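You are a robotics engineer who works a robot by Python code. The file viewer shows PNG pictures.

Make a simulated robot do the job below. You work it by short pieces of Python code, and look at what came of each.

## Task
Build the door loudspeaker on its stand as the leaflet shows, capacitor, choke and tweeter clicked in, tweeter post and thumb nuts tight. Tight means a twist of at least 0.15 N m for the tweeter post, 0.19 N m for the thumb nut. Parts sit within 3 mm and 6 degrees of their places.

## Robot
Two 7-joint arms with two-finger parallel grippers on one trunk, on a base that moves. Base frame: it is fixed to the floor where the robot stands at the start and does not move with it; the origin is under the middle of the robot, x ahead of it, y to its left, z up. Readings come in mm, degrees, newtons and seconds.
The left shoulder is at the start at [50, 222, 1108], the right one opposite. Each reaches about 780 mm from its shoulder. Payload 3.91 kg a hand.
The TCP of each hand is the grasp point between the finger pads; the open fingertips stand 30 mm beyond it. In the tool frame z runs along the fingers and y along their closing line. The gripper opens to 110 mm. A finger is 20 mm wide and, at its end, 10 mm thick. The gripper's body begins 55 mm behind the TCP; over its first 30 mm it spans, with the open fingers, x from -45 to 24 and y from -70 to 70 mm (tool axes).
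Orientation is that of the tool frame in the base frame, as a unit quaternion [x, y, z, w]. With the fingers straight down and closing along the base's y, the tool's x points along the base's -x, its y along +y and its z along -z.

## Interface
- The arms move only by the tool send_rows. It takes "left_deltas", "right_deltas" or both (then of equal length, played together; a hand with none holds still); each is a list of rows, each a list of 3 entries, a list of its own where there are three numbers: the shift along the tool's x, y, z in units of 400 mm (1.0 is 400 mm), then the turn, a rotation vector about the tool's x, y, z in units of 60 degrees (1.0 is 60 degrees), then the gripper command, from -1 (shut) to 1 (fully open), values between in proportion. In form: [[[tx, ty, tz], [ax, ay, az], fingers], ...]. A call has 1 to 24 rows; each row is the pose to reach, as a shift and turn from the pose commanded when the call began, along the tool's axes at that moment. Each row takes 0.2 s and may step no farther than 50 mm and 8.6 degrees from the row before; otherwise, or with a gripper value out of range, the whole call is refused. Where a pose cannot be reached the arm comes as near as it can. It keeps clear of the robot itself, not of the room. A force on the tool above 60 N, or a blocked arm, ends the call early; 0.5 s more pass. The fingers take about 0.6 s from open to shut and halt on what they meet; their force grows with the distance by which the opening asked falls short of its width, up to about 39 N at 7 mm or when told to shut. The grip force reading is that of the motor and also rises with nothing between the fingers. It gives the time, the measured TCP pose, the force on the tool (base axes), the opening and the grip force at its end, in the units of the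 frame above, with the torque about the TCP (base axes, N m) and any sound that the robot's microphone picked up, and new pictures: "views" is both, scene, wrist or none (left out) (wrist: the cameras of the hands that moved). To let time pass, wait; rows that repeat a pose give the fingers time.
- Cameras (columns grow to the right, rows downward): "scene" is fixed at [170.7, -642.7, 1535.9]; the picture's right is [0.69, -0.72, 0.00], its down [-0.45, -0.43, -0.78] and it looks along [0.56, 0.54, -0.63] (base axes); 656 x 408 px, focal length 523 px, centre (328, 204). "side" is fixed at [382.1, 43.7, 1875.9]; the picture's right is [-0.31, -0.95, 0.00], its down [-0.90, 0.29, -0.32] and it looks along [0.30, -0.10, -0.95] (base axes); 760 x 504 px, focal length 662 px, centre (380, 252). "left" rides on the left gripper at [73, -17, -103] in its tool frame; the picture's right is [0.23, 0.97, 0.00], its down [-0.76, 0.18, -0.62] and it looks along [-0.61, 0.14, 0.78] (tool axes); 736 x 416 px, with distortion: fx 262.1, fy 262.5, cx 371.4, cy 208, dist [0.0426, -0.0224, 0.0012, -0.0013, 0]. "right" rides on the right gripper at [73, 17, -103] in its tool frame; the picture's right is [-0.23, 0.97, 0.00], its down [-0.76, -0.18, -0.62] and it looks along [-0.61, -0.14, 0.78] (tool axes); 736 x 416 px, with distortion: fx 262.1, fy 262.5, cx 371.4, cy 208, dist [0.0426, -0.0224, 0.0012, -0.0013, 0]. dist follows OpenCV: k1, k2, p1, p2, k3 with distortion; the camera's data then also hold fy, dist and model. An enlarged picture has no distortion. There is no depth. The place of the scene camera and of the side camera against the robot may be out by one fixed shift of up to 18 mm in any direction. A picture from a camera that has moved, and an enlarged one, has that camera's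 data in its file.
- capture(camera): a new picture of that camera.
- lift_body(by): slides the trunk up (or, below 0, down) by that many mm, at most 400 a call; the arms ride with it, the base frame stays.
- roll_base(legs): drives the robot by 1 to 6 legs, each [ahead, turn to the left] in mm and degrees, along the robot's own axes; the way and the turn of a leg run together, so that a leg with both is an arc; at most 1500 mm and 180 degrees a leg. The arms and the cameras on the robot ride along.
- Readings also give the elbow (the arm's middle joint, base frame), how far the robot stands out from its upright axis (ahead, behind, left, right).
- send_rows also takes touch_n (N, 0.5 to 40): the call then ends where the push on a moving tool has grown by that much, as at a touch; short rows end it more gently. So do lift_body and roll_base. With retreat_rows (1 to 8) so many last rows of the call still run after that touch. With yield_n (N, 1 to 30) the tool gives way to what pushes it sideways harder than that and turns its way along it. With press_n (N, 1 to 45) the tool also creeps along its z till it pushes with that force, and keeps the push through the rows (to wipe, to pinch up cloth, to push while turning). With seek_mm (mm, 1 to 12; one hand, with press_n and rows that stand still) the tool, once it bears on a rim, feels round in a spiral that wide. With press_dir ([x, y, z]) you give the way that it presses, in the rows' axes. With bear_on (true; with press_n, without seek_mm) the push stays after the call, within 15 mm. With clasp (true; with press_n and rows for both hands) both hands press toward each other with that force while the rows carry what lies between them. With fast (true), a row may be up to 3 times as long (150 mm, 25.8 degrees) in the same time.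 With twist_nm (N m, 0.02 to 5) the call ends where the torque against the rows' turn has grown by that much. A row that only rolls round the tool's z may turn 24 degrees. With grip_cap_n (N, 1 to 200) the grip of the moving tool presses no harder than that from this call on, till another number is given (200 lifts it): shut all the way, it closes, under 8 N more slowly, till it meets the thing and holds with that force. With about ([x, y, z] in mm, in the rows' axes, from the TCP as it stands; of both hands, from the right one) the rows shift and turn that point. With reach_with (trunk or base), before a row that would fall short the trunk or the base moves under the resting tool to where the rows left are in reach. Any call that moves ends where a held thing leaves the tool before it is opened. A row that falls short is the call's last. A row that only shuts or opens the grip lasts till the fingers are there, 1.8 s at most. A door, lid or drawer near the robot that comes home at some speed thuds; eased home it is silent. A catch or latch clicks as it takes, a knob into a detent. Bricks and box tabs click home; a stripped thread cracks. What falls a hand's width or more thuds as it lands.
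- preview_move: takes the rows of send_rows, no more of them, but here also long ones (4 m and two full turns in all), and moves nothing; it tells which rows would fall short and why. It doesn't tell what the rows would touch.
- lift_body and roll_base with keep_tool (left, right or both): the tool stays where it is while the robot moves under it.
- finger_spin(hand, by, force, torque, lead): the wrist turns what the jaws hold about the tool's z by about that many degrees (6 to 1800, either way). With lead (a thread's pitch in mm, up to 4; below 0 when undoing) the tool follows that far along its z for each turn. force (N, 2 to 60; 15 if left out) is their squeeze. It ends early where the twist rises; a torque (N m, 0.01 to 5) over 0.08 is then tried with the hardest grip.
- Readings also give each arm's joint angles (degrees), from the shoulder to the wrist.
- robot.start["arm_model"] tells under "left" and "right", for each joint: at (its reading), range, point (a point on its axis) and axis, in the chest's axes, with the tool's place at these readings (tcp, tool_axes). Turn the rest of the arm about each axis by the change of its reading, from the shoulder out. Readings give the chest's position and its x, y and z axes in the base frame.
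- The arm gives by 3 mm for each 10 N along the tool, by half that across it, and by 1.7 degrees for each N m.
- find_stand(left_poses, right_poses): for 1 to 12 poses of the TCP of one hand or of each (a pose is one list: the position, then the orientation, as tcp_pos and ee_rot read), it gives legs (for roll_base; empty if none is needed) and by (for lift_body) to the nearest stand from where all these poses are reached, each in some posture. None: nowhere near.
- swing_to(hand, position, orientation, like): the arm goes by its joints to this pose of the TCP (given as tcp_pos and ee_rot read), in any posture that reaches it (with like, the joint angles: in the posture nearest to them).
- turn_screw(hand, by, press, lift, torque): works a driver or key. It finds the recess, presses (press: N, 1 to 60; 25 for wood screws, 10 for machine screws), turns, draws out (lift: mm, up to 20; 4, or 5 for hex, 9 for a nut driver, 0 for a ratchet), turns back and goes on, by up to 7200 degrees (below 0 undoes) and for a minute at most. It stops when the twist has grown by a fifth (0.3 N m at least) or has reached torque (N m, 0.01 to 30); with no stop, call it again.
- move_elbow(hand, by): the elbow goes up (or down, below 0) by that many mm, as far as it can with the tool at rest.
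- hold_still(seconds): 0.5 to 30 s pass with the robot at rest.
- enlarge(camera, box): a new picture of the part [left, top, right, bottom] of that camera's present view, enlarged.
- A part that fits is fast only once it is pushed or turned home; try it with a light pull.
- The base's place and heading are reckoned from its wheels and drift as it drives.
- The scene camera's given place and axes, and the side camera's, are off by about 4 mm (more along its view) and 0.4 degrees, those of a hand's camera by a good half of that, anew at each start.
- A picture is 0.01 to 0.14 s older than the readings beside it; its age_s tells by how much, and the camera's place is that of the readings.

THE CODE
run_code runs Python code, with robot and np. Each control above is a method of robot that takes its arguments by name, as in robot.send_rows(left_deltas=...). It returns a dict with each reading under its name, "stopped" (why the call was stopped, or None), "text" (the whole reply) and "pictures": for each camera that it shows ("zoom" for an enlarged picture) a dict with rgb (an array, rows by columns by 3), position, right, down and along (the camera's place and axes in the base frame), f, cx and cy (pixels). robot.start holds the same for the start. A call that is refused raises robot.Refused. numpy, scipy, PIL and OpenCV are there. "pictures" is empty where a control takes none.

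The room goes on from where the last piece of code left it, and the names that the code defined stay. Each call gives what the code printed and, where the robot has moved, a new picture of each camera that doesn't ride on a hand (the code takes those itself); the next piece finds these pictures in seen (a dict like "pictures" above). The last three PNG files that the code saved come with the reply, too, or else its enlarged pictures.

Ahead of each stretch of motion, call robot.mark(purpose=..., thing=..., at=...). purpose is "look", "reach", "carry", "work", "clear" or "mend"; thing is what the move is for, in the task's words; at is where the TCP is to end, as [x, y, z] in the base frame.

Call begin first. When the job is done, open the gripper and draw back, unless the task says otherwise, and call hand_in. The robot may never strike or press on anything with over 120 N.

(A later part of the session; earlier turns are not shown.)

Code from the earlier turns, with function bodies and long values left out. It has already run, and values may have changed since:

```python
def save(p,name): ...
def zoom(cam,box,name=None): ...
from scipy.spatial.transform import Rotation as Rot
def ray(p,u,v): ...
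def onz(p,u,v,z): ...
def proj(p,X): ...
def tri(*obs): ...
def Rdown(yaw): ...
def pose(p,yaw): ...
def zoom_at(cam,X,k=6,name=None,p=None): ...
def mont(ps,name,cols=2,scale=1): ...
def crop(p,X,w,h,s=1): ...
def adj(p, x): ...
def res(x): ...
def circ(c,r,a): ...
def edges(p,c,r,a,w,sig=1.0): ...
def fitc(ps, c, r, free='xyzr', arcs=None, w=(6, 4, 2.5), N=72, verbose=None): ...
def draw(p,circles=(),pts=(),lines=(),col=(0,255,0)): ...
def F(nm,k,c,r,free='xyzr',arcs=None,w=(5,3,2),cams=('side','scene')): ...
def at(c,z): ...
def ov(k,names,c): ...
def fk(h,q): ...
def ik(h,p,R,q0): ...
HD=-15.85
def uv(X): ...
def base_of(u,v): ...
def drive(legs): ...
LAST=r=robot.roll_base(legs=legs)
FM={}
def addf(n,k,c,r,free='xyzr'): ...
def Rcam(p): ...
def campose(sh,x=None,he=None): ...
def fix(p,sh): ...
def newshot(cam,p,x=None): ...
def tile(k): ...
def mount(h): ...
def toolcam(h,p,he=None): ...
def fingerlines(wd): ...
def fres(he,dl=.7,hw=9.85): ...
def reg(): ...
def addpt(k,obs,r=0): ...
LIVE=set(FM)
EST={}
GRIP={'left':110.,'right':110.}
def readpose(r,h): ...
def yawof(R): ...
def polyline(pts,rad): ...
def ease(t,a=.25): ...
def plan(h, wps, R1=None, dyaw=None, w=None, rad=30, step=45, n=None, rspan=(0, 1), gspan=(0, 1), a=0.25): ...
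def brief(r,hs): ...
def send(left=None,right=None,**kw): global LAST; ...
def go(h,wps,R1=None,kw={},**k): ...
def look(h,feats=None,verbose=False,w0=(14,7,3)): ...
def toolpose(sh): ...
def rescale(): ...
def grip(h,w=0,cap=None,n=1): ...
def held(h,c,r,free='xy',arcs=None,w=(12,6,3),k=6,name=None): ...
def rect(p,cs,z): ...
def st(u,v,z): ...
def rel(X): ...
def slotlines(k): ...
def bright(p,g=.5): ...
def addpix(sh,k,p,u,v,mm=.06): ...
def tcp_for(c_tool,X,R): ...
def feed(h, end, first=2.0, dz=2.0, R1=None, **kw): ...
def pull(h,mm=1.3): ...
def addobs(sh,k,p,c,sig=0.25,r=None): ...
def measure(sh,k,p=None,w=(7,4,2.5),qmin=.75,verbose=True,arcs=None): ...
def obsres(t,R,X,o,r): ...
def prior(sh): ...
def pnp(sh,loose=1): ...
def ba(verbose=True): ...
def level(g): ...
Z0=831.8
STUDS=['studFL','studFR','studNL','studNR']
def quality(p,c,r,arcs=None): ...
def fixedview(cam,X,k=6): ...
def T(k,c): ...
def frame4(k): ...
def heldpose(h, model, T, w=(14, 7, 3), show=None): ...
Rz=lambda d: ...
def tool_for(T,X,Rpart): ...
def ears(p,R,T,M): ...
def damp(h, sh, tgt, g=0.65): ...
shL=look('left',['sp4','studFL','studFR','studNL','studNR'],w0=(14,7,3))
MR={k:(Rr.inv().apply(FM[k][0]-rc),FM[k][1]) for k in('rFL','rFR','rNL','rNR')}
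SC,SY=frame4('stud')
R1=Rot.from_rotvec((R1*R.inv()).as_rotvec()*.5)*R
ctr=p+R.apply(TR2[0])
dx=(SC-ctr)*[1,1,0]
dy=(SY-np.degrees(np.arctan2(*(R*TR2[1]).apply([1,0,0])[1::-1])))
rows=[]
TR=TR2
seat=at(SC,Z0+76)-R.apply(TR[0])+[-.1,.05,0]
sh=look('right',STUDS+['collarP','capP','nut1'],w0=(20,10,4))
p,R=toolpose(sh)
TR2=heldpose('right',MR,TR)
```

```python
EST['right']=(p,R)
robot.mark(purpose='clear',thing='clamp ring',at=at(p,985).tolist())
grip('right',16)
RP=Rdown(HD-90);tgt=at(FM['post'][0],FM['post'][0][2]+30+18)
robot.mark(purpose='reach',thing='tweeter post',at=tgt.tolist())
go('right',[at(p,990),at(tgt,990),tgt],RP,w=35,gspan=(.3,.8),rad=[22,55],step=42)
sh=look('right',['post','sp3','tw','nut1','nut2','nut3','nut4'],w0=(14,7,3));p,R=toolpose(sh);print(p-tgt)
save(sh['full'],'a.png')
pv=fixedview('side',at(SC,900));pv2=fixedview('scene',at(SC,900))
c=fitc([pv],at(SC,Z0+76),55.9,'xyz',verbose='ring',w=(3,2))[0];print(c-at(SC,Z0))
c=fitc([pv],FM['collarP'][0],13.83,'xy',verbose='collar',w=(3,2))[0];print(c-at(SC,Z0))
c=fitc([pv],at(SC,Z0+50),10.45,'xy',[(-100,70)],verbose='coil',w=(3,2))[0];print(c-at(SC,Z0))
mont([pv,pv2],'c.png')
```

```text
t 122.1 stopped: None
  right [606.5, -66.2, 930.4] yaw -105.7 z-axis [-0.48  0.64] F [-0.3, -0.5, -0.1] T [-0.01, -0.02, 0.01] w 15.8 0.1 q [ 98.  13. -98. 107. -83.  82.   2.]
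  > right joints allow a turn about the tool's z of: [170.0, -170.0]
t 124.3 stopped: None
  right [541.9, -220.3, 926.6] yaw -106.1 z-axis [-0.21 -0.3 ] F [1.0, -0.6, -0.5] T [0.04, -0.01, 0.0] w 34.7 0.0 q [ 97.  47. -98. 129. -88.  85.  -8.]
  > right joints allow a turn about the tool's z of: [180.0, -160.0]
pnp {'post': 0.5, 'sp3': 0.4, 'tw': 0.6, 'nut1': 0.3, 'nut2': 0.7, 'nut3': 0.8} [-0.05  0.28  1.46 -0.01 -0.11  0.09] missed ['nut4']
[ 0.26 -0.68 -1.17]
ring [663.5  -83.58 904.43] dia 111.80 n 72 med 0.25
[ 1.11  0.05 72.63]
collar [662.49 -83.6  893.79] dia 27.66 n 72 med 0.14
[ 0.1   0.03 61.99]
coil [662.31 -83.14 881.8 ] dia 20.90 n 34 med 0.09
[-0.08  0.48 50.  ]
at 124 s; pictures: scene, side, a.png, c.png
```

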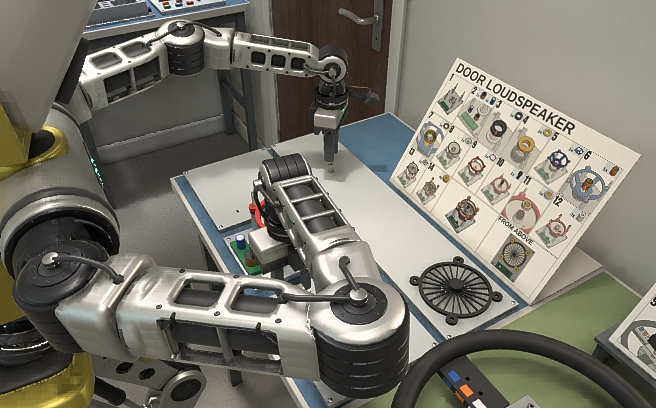

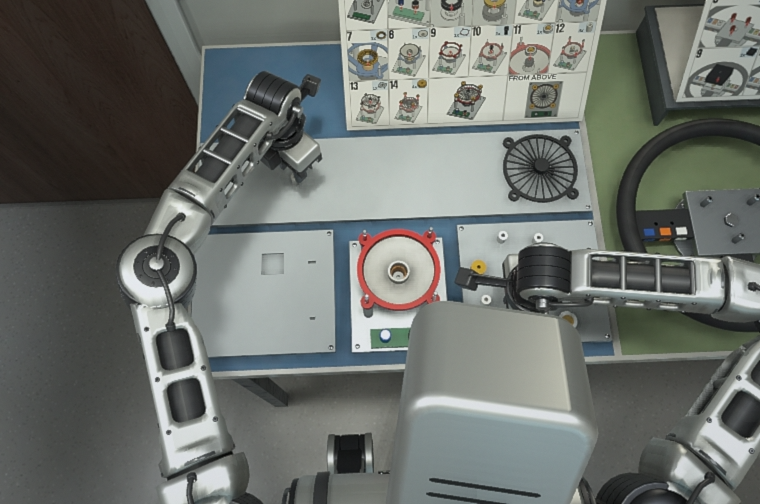

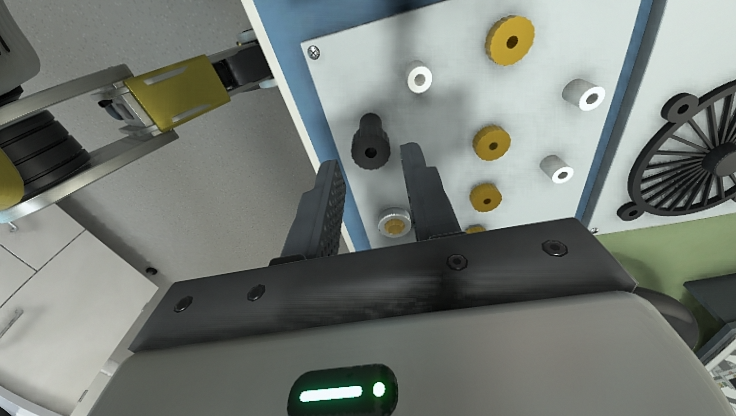

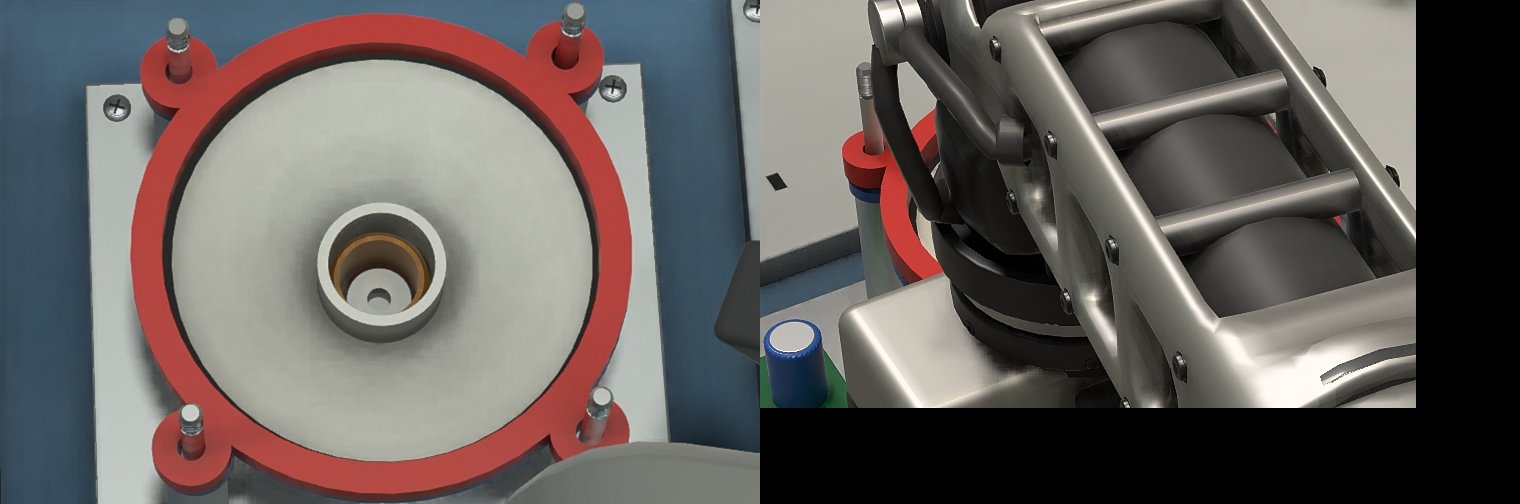

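```python
for k in('sp1','sp2','gNL'):measure(sh,k,verbose=False)
ba();SC,SY=frame4('stud');print(FM['capP'],FM['collarP'],FM['post'],FM['pole'])
damp('right',sh,tgt)
tgt=at(FM['post'][0],FM['post'][0][2]+30-11.5)
robot.mark(purpose='reach',thing='tweeter post',at=tgt.tolist())
go('right',[tgt],RP,step=12)
sh=look('right',['post','sp3','nut1','nut2','sp1'],w0=(14,7,3));p,R=EST['right']=toolpose(sh);ct=R.inv().apply(FM['post'][0]-p);print('post in tool',ct)
save(draw(fix(sh['z']['post'],sh),[FM['post']]),'a.png')
```

```text
HE {'left': array([ 1.15,  0.5 ,  1.41,  0.06, -0.16, -0.13]), 'right': array([-0.66, -0.2 , -1.09,  0.19,  0.14,  0.15])}
54 right [-0.31 -1.04 -0.5   0.01  0.08 -0.09] n 6 med 0.4 {}
55 right [ 0.18  0.33  0.91 -0.02 -0.03 -0.04] n 4 med 0.2 {}
56 right [ 0.22 -0.88  0.62 -0.04 -0.03 -0.08] n 3 med 0.2 {}
57 right [-0.13  0.33  0.88 -0.01 -0.1   0.07] n 9 med 0.3 {}
[array([579.58, -34.37, 867.39]), 6.820199476092181] [array([662.38, -83.53, 893.12]), 13.880536403966422] [array([ 542.1 , -220.69,  879.44]), 3.7056957197378417] [array([662.31, -83.49, 861.43]), 3.18565334643661]
t 125.3 stopped: None
  right [541.8, -219.6, 896.9] yaw -105.6 z-axis [ 0.16 -0.02] F [-0.4, -0.4, -0.5] T [0.01, -0.01, 0.02] w 34.7 0.0 q [  94.   47. -101.  129.  -93.   82.   -8.]
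  > right joints allow a turn about the tool's z of: [180.0, -160.0]
pnp {'post': 0.6, 'sp3': 0.5, 'nut1': 0.9, 'nut2': 0.5, 'sp1': 0.3} [ 0.69 -0.53  0.22  0.02  0.01  0.11] missed []
post in tool [-0.99  0.53 17.73]
at 125 s; pictures: scene, side, a.png
```

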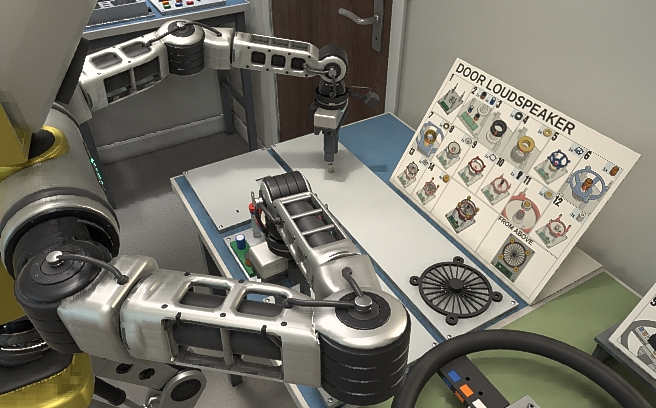

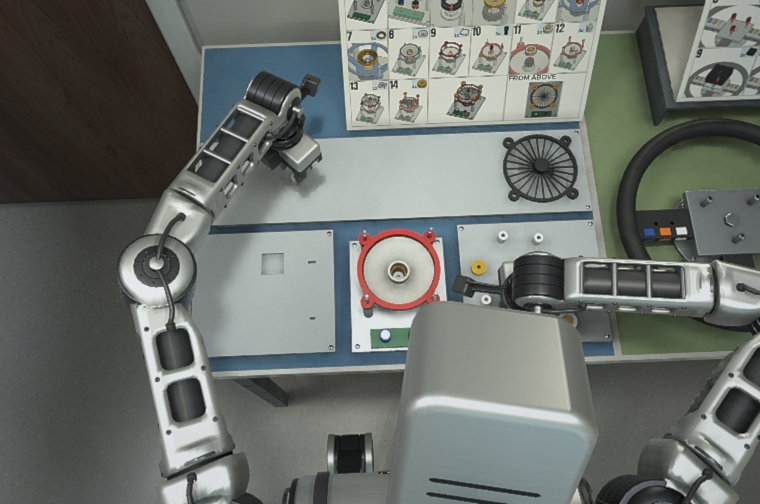

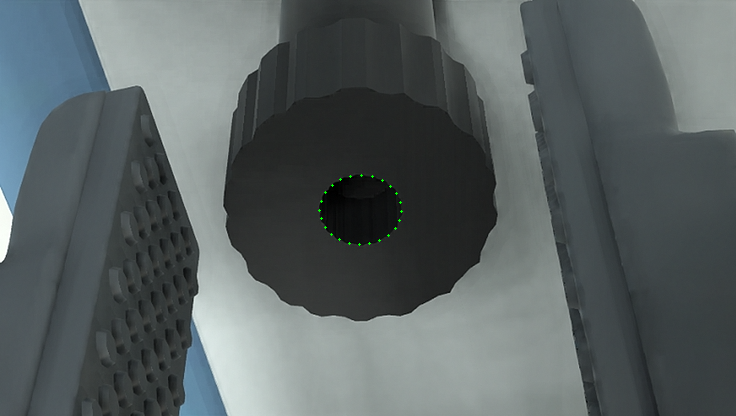

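```python
Z0=FM['pole'][0][2]-30.06
def trimgrip(h,d,cap):
    p,R=EST[h];r=(np.array(d)/400).tolist();g=GRIP[h]/55-1
    send(**{h:[[r,[0,0,0],g],[r,[0,0,0],g],[r,[0,0,0],-1]]},grip_cap_n=cap);EST[h]=(p+R.apply(d),R)
trimgrip('right',[-.9,.4,0],30)
c0,_,ph0=held('right',[0,0,ct[2]],FM['post'][1],'xy',k=6,w=(14,7,3),name='a.png')
LIVE.discard('post');p=EST['right'][0]
cb=c0+[0,0,48]
tgt=tcp_for(cb,at(FM['pole'][0],Z0+62+18),RP);print(tgt)
robot.mark(purpose='carry',thing='tweeter post',at=tgt.tolist())
go('right',[at(p,1030),at(tgt,1030),tgt],RP,rad=[65,40],step=40)
sh=look('right',STUDS+['capP','collarP','nut1','sp1','sp3'],w0=(20,10,4));p,R=toolpose(sh)
c1,_,ph1=held('right',c0,FM['post'][1],'xy',k=4,w=(5,3),name='b.png')
print(p+R.apply(c1+[0,0,48])-at(FM['pole'][0],Z0));zoom('left',[600,220,736,340],'c.png')
```

```text
t 126.6 stopped: None
  right [542.1, -219.9, 897.1] yaw -105.6 z-axis [ 0.16 -0.02] F [-0.6, 0.0, 0.0] T [0.04, -0.01, -0.05] w 24.4 27.6 q [  94.   47. -101.  129.  -93.   82.   -8.]
  > right joints allow a turn about the tool's z of: [180.0, -160.0]
held [ 0.16 -0.13 17.73] dia 7.41 n 72 med 0.47
[662.4  -83.67 977.1 ]
t 129.3 stopped: None
  right [663.2, -85.1, 976.3] yaw -105.8 z-axis [-0.23  0.11] F [-0.6, 0.0, -0.5] T [-0.02, 0.02, 0.0] w 24.4 27.1 q [102.  12. -95.  93. -78.  87. -10.]
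  > right joints allow a turn about the tool's z of: [220.0, -160.0]
pnp {'studFR': 0.3, 'studNL': 0.5, 'capP': 1.5, 'collarP': 0.3, 'sp3': 0.4} [ 0.63 -1.26 -0.21  0.06 -0.05  0.1 ] missed ['studFL', 'studNR', 'nut1', 'sp1']
held [ 0.16 -0.11 17.73] dia 7.41 n 72 med 0.26
[-0.38 -1.53 79.2 ]
at 129 s; pictures: scene, side, a.png, b.png, c.png
```

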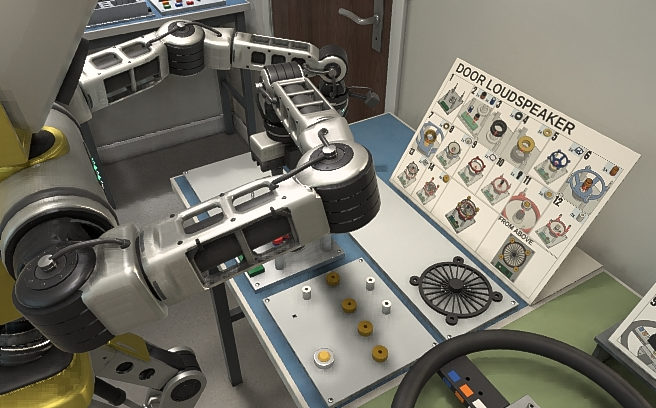

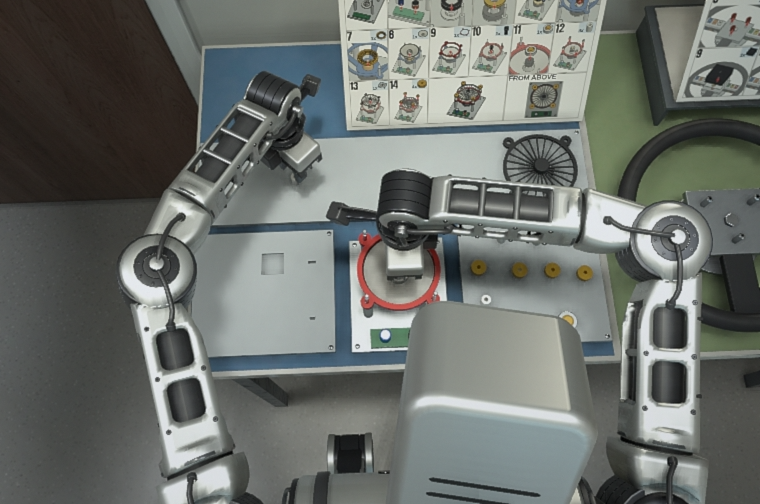

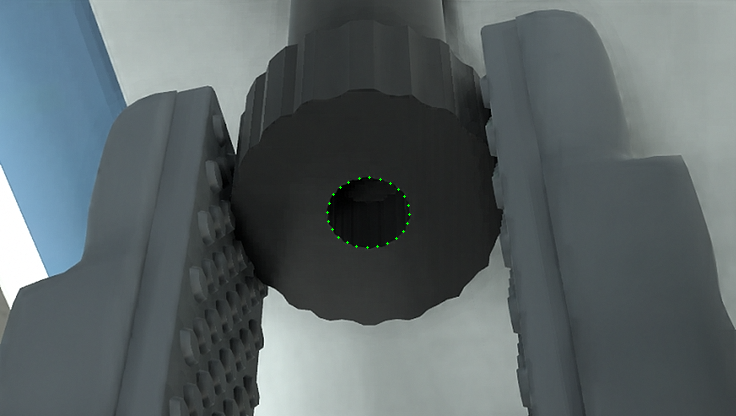

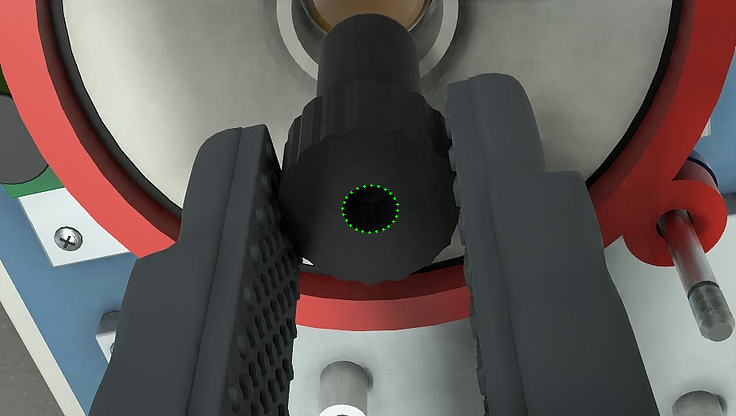

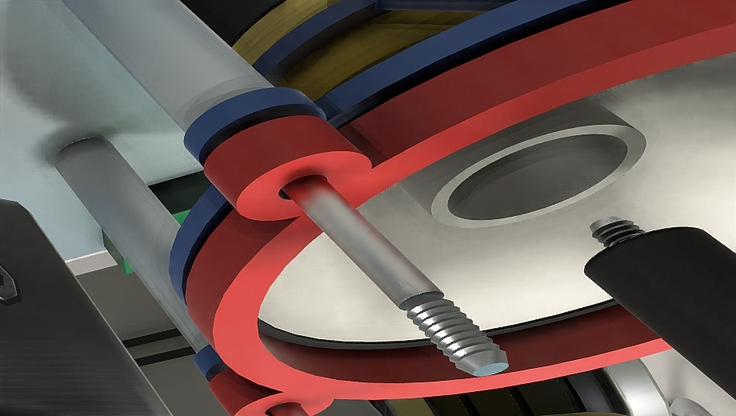

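```python
pz=fix(zoom('left',[680,240,736,300]),shL)
def onpost(d):return p+R.apply(c1+[0,0,d])
save(draw(pz,[(onpost(48),8.4),(onpost(55),2.1),(onpost(53.5),3.0)]),'a.png')
b,_=fitc(pz,onpost(48),8.4,'xyz',[(-30,130)],w=(8,4,2),verbose='shaft bottom');print(b-onpost(48))
```

```text
shaft bottom [661.55 -85.07 910.29] dia 16.80 n 26 med 0.32
[-0.38 -0.05 -0.28]
at 129 s; pictures: a.png
```

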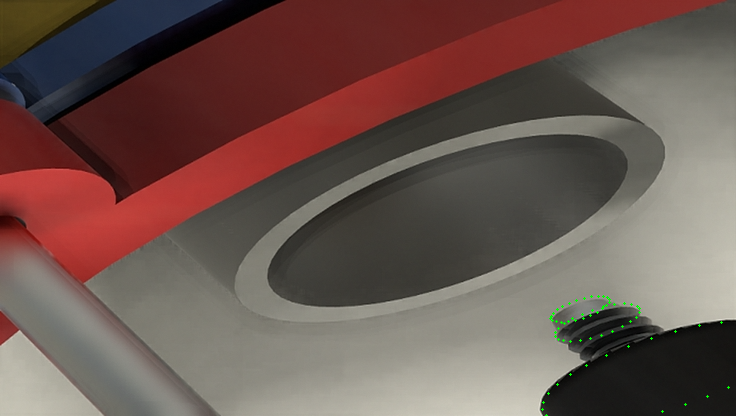

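```python
cb=c1+[0,0,55];damp('right',sh,tgt,.8)
tgt=tcp_for(cb,at(FM['pole'][0],Z0+30+3),RP)
feed('right',tgt,first=5,dz=5,R1=RP,touch_n=3.5)
sh=look('right',STUDS+['capP','sp3'],w0=(20,10,4));p,R=toolpose(sh)
c1,_,ph1=held('right',c0,FM['post'][1],'xy',k=4,w=(5,3),name='b.png');cb=c1+[0,0,55]
print(p+R.apply(cb)-FM['pole'][0],np.sqrt(np.diag(sh['cov'])),R.apply([0,0,1])*57.3)
```

```text
t 131.3 stopped: None
  right [664.2, -83.3, 938.0] yaw -105.8 z-axis [-0.16  0.02] F [-0.6, 0.6, -0.8] T [0.0, 0.01, -0.01] w 24.4 26.9 q [ 98.  11. -98.  94. -82.  84.  -9.]
  > right joints allow a turn about the tool's z of: [210.0, -160.0]
pnp {'studFL': 0.1, 'studNL': 0.1} [-0.55 -0.87  0.47 -0.02  0.02  0.01] missed ['studFR', 'studNR', 'capP', 'sp3']
held [ 0.16 -0.11 17.73] dia 7.41 n 72 med 0.27
[0.67 0.55 3.87] [0.25 0.22 0.13 0.12 0.11 0.05] [ -0.17   0.04 -57.3 ]
at 131 s; pictures: scene, side, b.png
```

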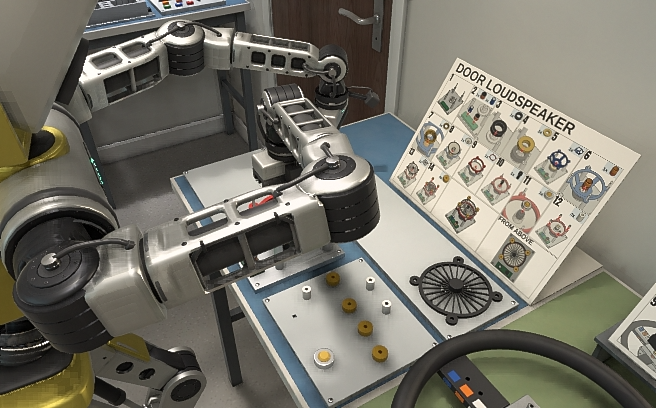

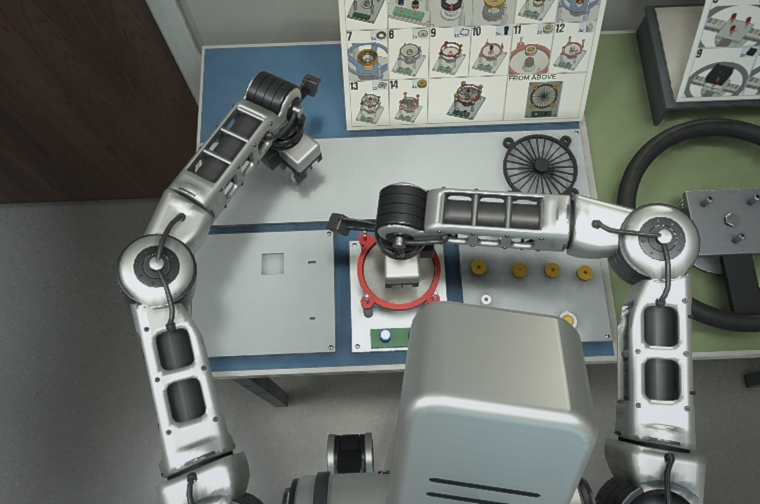

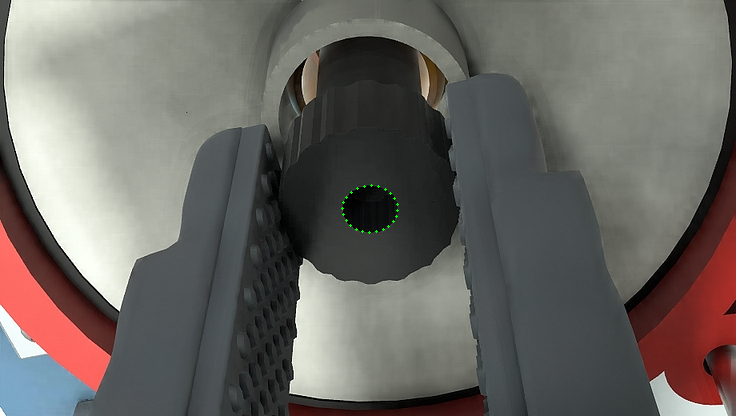

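```python
damp('right',sh,tgt,.8)
seat=tcp_for(cb,at(FM['pole'][0],Z0+30-3),RP)
robot.mark(purpose='work',thing='tweeter post',at=tcp_for(cb,at(FM['pole'][0],Z0+30-7),RP).tolist())
feed('right',seat-[0,0,1.5],first=1,dz=1.5,R1=RP,touch_n=4)
sh=look('right',STUDS+['sp3'],w0=(20,10,4));p,R=toolpose(sh)
c1,_,ph1=held('right',c0,FM['post'][1],'xy',k=4,w=(5,3),name='b.png');cb=c1+[0,0,55]
print(p+R.apply(cb)-FM['pole'][0],np.sqrt(np.diag(sh['cov'])),R.apply([0,0,1])*57.3)
```

```text
t 132.7 stopped: None
  right [661.5, -83.8, 931.5] yaw -105.8 z-axis [0.25 0.05] F [0.2, -0.1, 1.8] T [-0.05, 0.09, 0.0] w 24.4 26.9 q [ 98.  12. -98.  94. -83.  83.  -8.]
  > right joints allow a turn about the tool's z of: [180.0, -160.0]
pnp {'studFL': 0.2, 'studNL': 0.2} [-0.59 -1.39 -0.35 -0.03  0.02  0.03] missed ['studFR', 'studNR', 'sp3']
held [ 0.25 -0.1  17.73] dia 7.41 n 72 med 0.25
[ 0.2   0.11 -2.93] [0.24 0.21 0.12 0.12 0.11 0.05] [  0.26   0.05 -57.3 ]
at 133 s; pictures: scene, side, b.png
```

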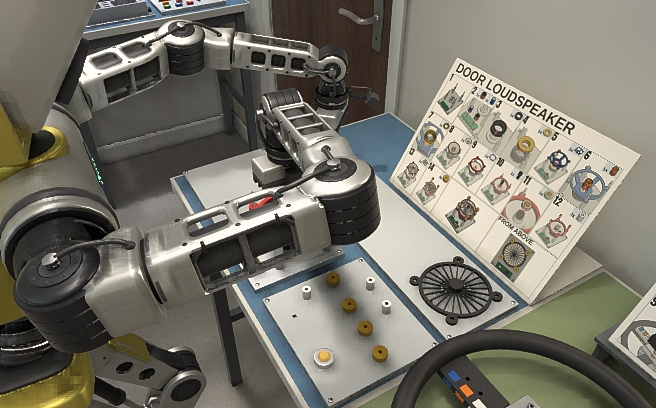

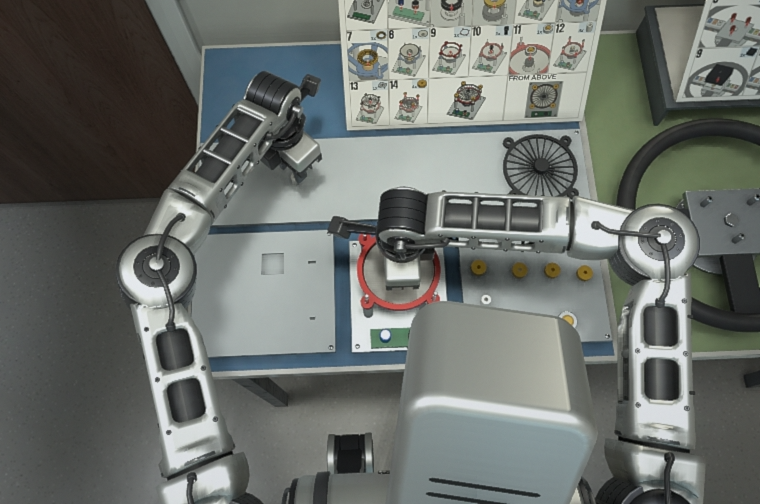

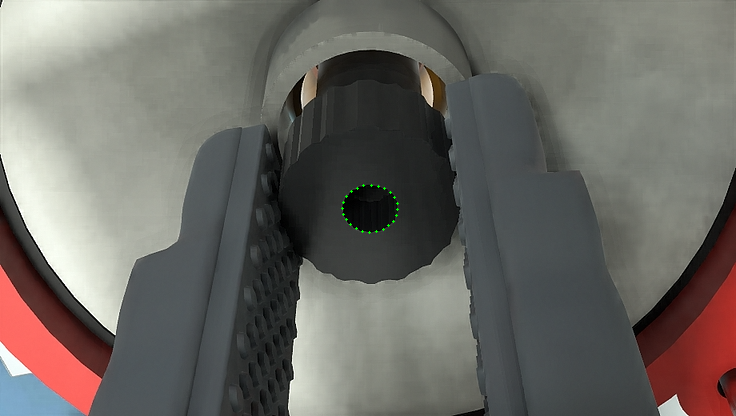

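```python
def spin(h,by=1800,torque=.21,force=15,lead=1.0):
    global LAST
    LAST=r=robot.finger_spin(hand=h,by=by,force=force,torque=torque,lead=lead);EST[h]=readpose(r,h);GRIP[h]=r[h+'_grip_width'];brief(r,[h]);return r
r=spin('right',1800,.21)
print({k:v for k,v in r.items() if not k.startswith(('left','right','chest','text','pictures'))})
sh=look('right',STUDS+['sp3','capP','nut1','sp4'],w0=(20,10,4));p,R=toolpose(sh)
ct=R.inv().apply(at(FM['pole'][0],Z0+78)-p);print(ct)
c1,_,ph1=held('right',ct,FM['post'][1],'xy',k=4,w=(25,12,5,3),name='b.png');print(p+R.apply(c1)-at(FM['pole'][0],Z0))
zoom('left',[640,230,736,320],'c.png')
```

```text
t 197.4 stopped: None
  right [662.6, -83.0, 926.7] yaw 94.0 z-axis [ 0.03 -0.81] F [-0.1, 0.0, 0.0] T [-0.03, -0.01, 0.01] w 38.3 0.1 q [ 86.  12. -86.  94. -94.  94. 152.]
  > fingers rolled: 1240.0
  > strokes: 8
{'stopped': None, 'clock': 197.4, 'trunk travel left (down, up)': [-360.0, 123.0], 'robot x, y, heading': [269.7, 15.4, -16.2], 'stands out': [683.0, 293.0, 376.0, 315.0], 'fingers rolled': 1240.0, 'strokes': 8}
pnp {'studFR': 1.2, 'studNR': 0.7, 'capP': 3.0, 'sp4': 0.4} [ 0.22  0.09 -0.6   0.04 -0.05 -0.01] missed ['studFL', 'studNL', 'sp3', 'nut1']
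[-0.85  0.14 17.87]
held [-1.16  0.03 17.87] dia 7.41 n 72 med 0.26
[ 0.09  0.31 78.  ]
at 197 s; pictures: scene, side, b.png, c.png
```

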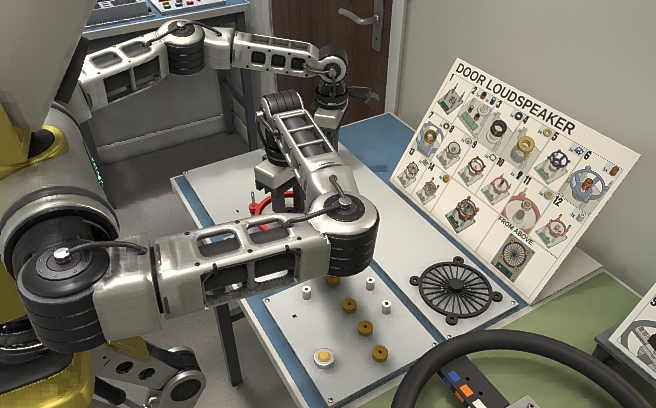

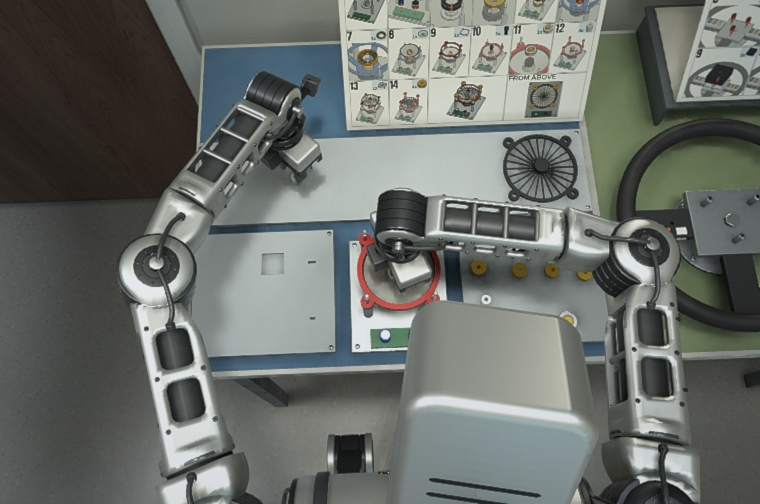

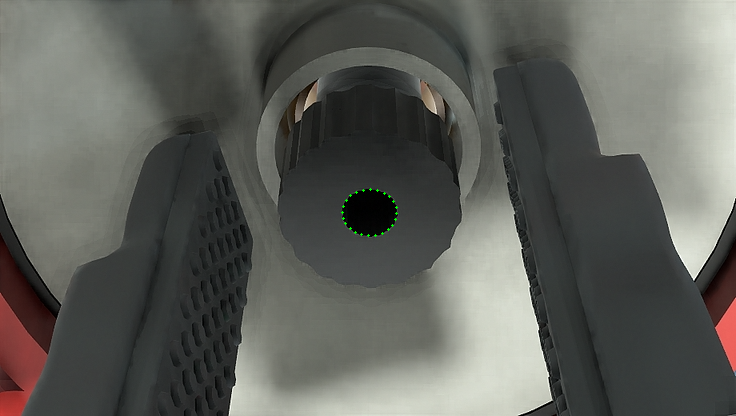

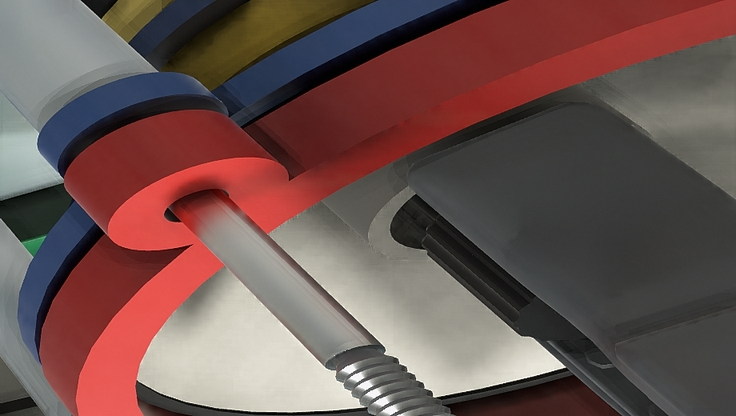

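```python
r=spin('right',900,.21)
print({k:v for k,v in r.items() if not k.startswith(('left','right','chest','text','pictures'))})
sh=look('right',STUDS+['sp3','capP','nut1','sp4'],w0=(20,10,4));p,R=toolpose(sh)
ct=R.inv().apply(at(FM['pole'][0],Z0+78)-p);print(ct)
c1,_,ph1=held('right',ct,FM['post'][1],'xy',k=4,w=(25,12,5,3),name='b.png');print(p+R.apply(c1)-at(FM['pole'][0],Z0))
zoom('left',[640,230,736,320],'c.png')
```

```text
t 226.9 stopped: the twist at the wrist rose to the torque asked for
  right [662.4, -81.8, 927.1] yaw -114.5 z-axis [ 0.12 -0.61] F [0.4, 0.0, 0.5] T [0.0, -0.01, 0.03] w 39.1 0.0 q [ 88.  12. -88.  94. -92.  92.   1.]
  > fingers rolled: 183.0
  > strokes: 4
  > stopped: the twist at the wrist rose to the torque asked for
{'stopped': 'the twist at the wrist rose to the torque asked for', 'clock': 226.9, 'trunk travel left (down, up)': [-361.0, 121.0], 'robot x, y, heading': [269.7, 15.4, -16.2], 'stands out': [683.0, 293.0, 376.0, 313.0], 'fingers rolled': 183.0, 'strokes': 4}
pnp {'studNL': 1.4, 'capP': 1.9} [-0.67 -0.34  0.7  -0.03 -0.08  0.04] missed ['studFL', 'studFR', 'studNR', 'sp3', 'nut1', 'sp4']
[ 0.02  0.7  16.73]
held [ 0.1   0.06 16.73] dia 7.41 n 72 med 0.25
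[-0.54  0.34 77.99]
at 227 s; pictures: scene, side, b.png, c.png
```

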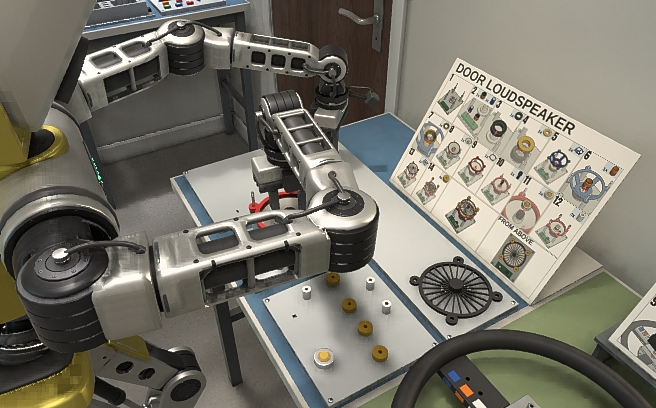

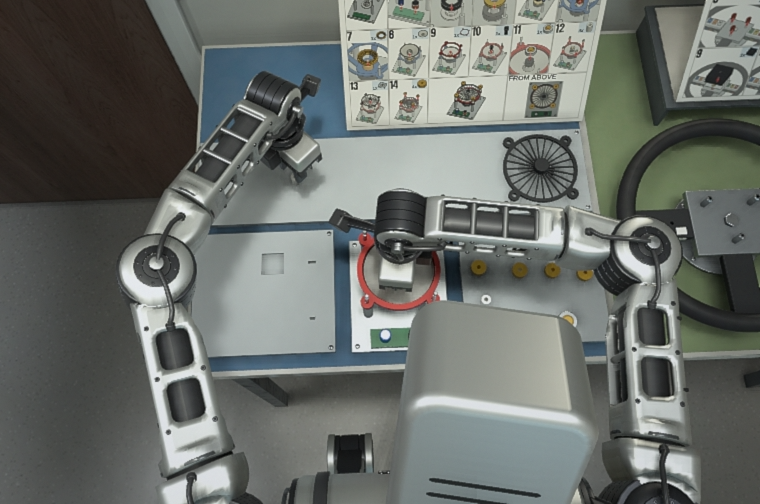

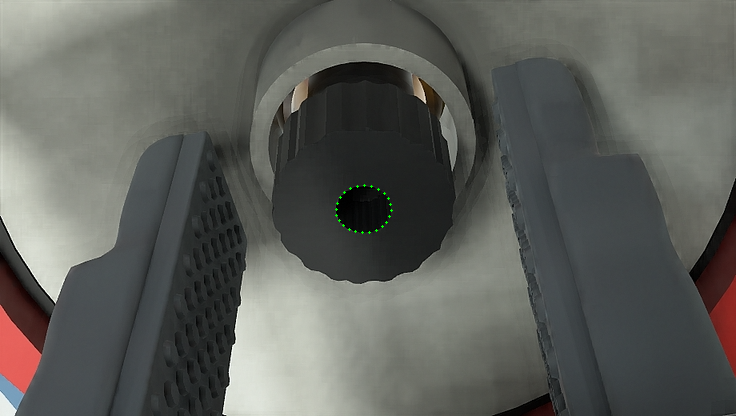

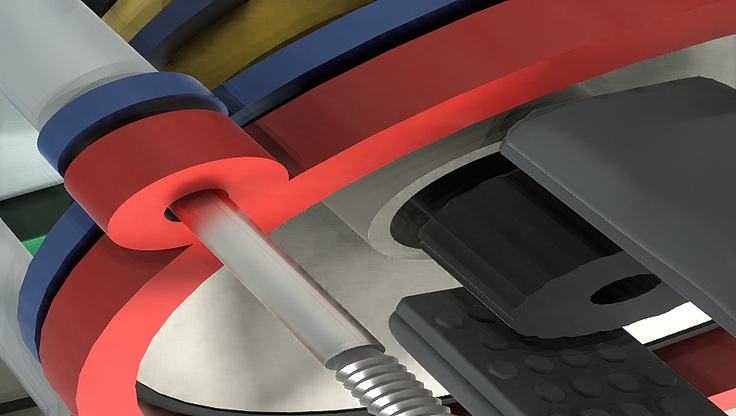

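```python
EST['right']=(p,R)
tgt=at(FM['tw'][0],Z0+15+30+20)
robot.mark(purpose='reach',thing='tweeter',at=tgt.tolist())
rows=plan('right',[at(p,992),at(tgt,992),tgt],RP,w=43,gspan=(.3,.8),rad=[22,85],step=45)
pv=robot.preview_move(right_deltas=rows)['text'];print(pv);assert 'short' not in pv
send(right=rows)
sh=look('right',['tw','sp3','nut2','nut3','nut4','sp2'],w0=(14,7,3));p,R=toolpose(sh);print(p-tgt)
save(sh['full'],'a.png');pz=fix(sh['z']['tw'],sh);tw=FM['tw'][0];print(tw-at(tw,Z0),FM['tw'][1])
o1=fitc(pz,at(tw,Z0+10),16,'zr',[(140,380)],w=(12,6,3),verbose='outer');save(draw(pz,[FM['tw'],o1,(at(tw,Z0),o1[1])]),'b.png')
pv=fixedview('side',at(SC,900));pl=fix(zoom('left',[640,230,736,320]),shL)
c=fitc([pv,pl],at(SC,Z0+78),FM['post'][1],'xyz',verbose='post',w=(4,2))[0];print(c-at(SC,Z0));mont([pv,draw(pl,[(c,3.7)])],'c.png')
```

```text
every row is in reach
t 229.7 stopped: None
  right [515.2, -317.2, 897.2] yaw -105.8 z-axis [-0.07  0.09] F [0.7, -0.5, 0.4] T [0.02, 0.01, -0.02] w 42.8 0.1 q [ 79.  68. -85. 130. -96.  89. -28.]
  > right joints allow a turn about the tool's z of: [200.0, -140.0]
pnp {'tw': 2.0, 'nut3': 0.9, 'nut4': 1.3, 'sp2': 0.7} [ 1.16 -0.28 -0.74 -0.03 -0.07 -0.03] missed ['sp3', 'nut2']
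[ 1.57 -0.35  1.13]
[ 0.    0.   11.21] 10.048771755824594
outer [ 514.7  -316.87  841.67] dia 31.91 n 46 med 0.24
post [662.32 -83.39 909.18] dia 7.41 n 144 med 0.25
[-0.    0.11 77.81]
at 230 s; pictures: scene, side, a.png, b.png, c.png
```

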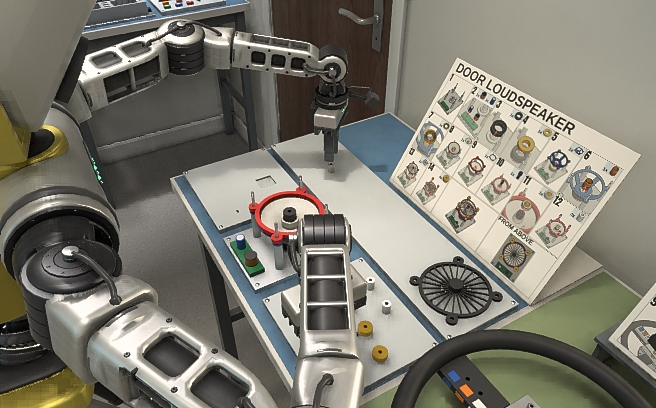

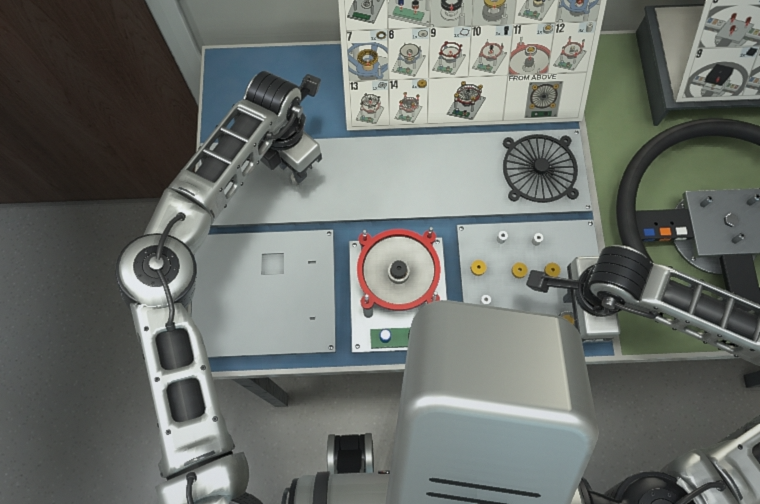

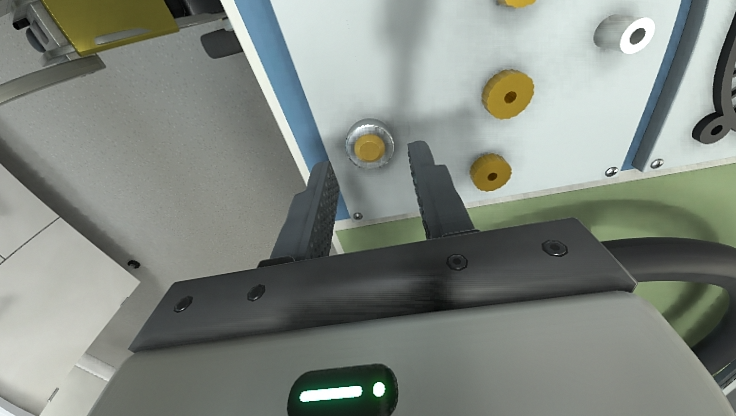

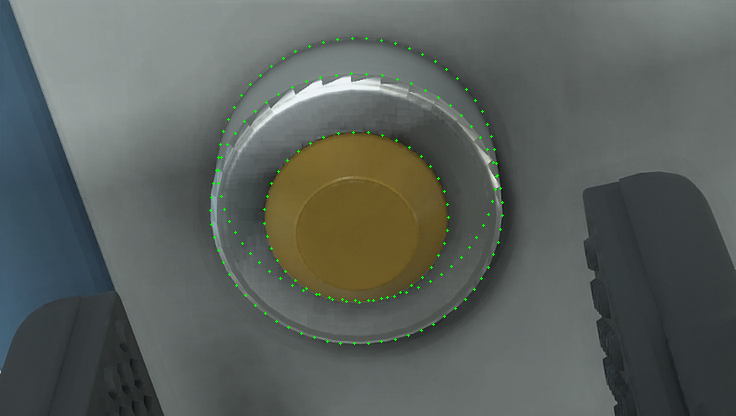

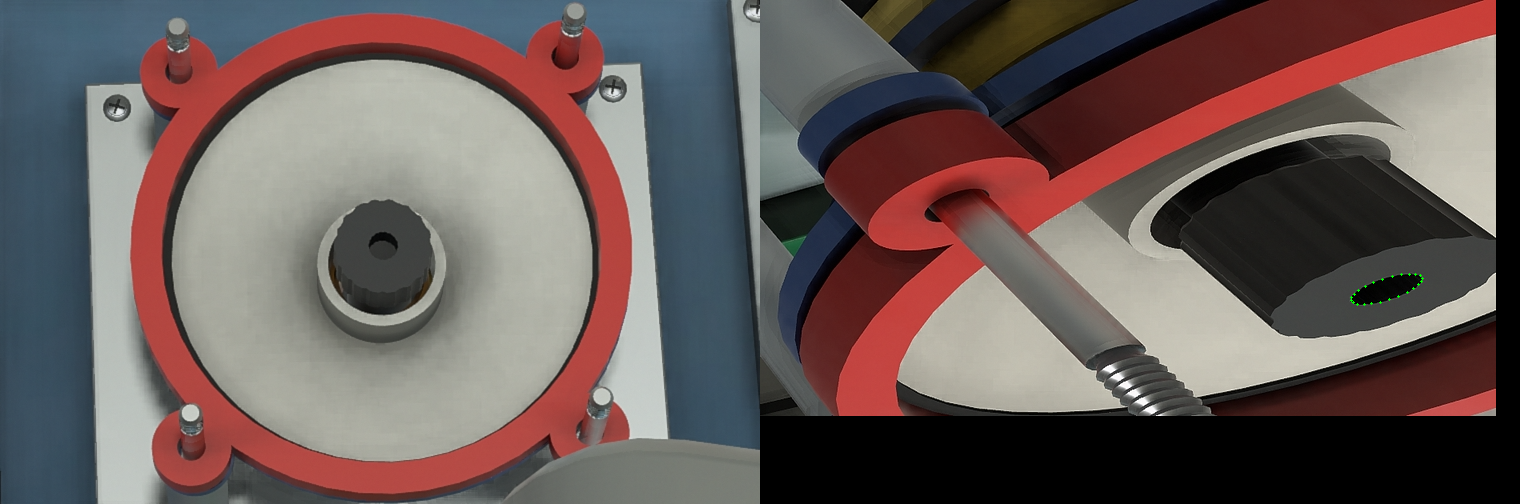

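```python
FM['postP']=[c.copy(),FM['post'][1]]
damp('right',sh,tgt)
tgt=at(FM['tw'][0],Z0+2+30)
robot.mark(purpose='reach',thing='tweeter',at=tgt.tolist())
go('right',[tgt],RP,step=13)
sh=look('right',['tw','nut3','nut4','sp2'],w0=(14,7,3));p,R=EST['right']=toolpose(sh);ct=R.inv().apply(FM['tw'][0]-p);print('tweeter in tool',ct)
assert abs(ct[0])<2.5 and abs(ct[1])<2.5 and 19<ct[2]<23
grip('right',0,cap=200)
c0,_,ph0=held('right',[ct[0],0,ct[2]],FM['tw'][1],'xy',k=5,w=(6,3,2),name='a.png')
LIVE.discard('tw')
cb=c0+[0,0,11.2]
tgt=tcp_for(cb,FM['postP'][0]+[0,0,14],RP);print(tgt)
robot.mark(purpose='carry',thing='tweeter',at=tgt.tolist())
go('right',[at(p,1000),at(tgt,1000),tgt],RP,rad=[100,40],step=44)
sh=look('right',STUDS+['capP','sp3'],w0=(20,10,4));p,R=toolpose(sh)
c1,_,ph1=held('right',c0,FM['tw'][1],'xy',k=4,w=(5,3,2),name='b.png');cb=c1+[0,0,11.2]
print(p+R.apply(cb)-FM['postP'][0],np.sqrt(np.diag(sh['cov'])))
pl=fix(zoom('left',[660,250,736,330]),shL);save(draw(pl,[(p+R.apply(cb),16),(p+R.apply(cb+[0,0,7]),3.4)]),'c.png')
```

```text
t 230.9 stopped: None
  right [515.7, -317.5, 863.7] yaw -105.8 z-axis [-0.07  0.09] F [-0.9, -0.6, -0.2] T [-0.01, 0.0, 0.0] w 42.8 0.0 q [  74.   68.  -87.  129. -102.   85.  -28.]
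  > right joints allow a turn about the tool's z of: [200.0, -140.0]
pnp {'tw': 1.3, 'nut3': 0.9, 'nut4': 1.4, 'sp2': 0.3} [ 0.37 -0.5   0.86 -0.04 -0.01 -0.05] missed []
tweeter in tool [-0.59 -0.75 21.13]
t 231.6 stopped: None
  right [515.9, -315.9, 864.7] yaw -105.7 z-axis [ 0.14 -0.18] F [0.3, -0.4, 0.2] T [0.01, 0.01, 0.0] w 30.7 39.4 q [  74.   68.  -87.  130. -102.   85.  -28.]
  > right joints allow a turn about the tool's z of: [200.0, -140.0]
held [-0.64  0.16 21.13] dia 20.10 n 72 med 0.61
[662.34 -82.73 955.51]
t 234.7 stopped: None
  right [660.0, -82.2, 957.2] yaw -105.7 z-axis [ 0.32 -0.04] F [0.4, 0.5, 0.8] T [-0.01, -0.02, 0.0] w 30.7 39.1 q [ 90.  12. -85.  94. -90.  95.  -8.]
  > right joints allow a turn about the tool's z of: [180.0, -160.0]
pnp {'studFL': 0.3, 'studFR': 1.4, 'studNL': 0.4, 'capP': 1.5, 'sp3': 0.8} [ 0.97 -0.34 -0.83 -0.02 -0.    0.07] missed ['studNR']
held [-0.57  0.11 21.13] dia 20.10 n 72 med 0.56
[-1.23  0.15 15.2 ] [0.12 0.1  0.1  0.03 0.04 0.02]
at 235 s; pictures: scene, side, a.png, b.png, c.png
```

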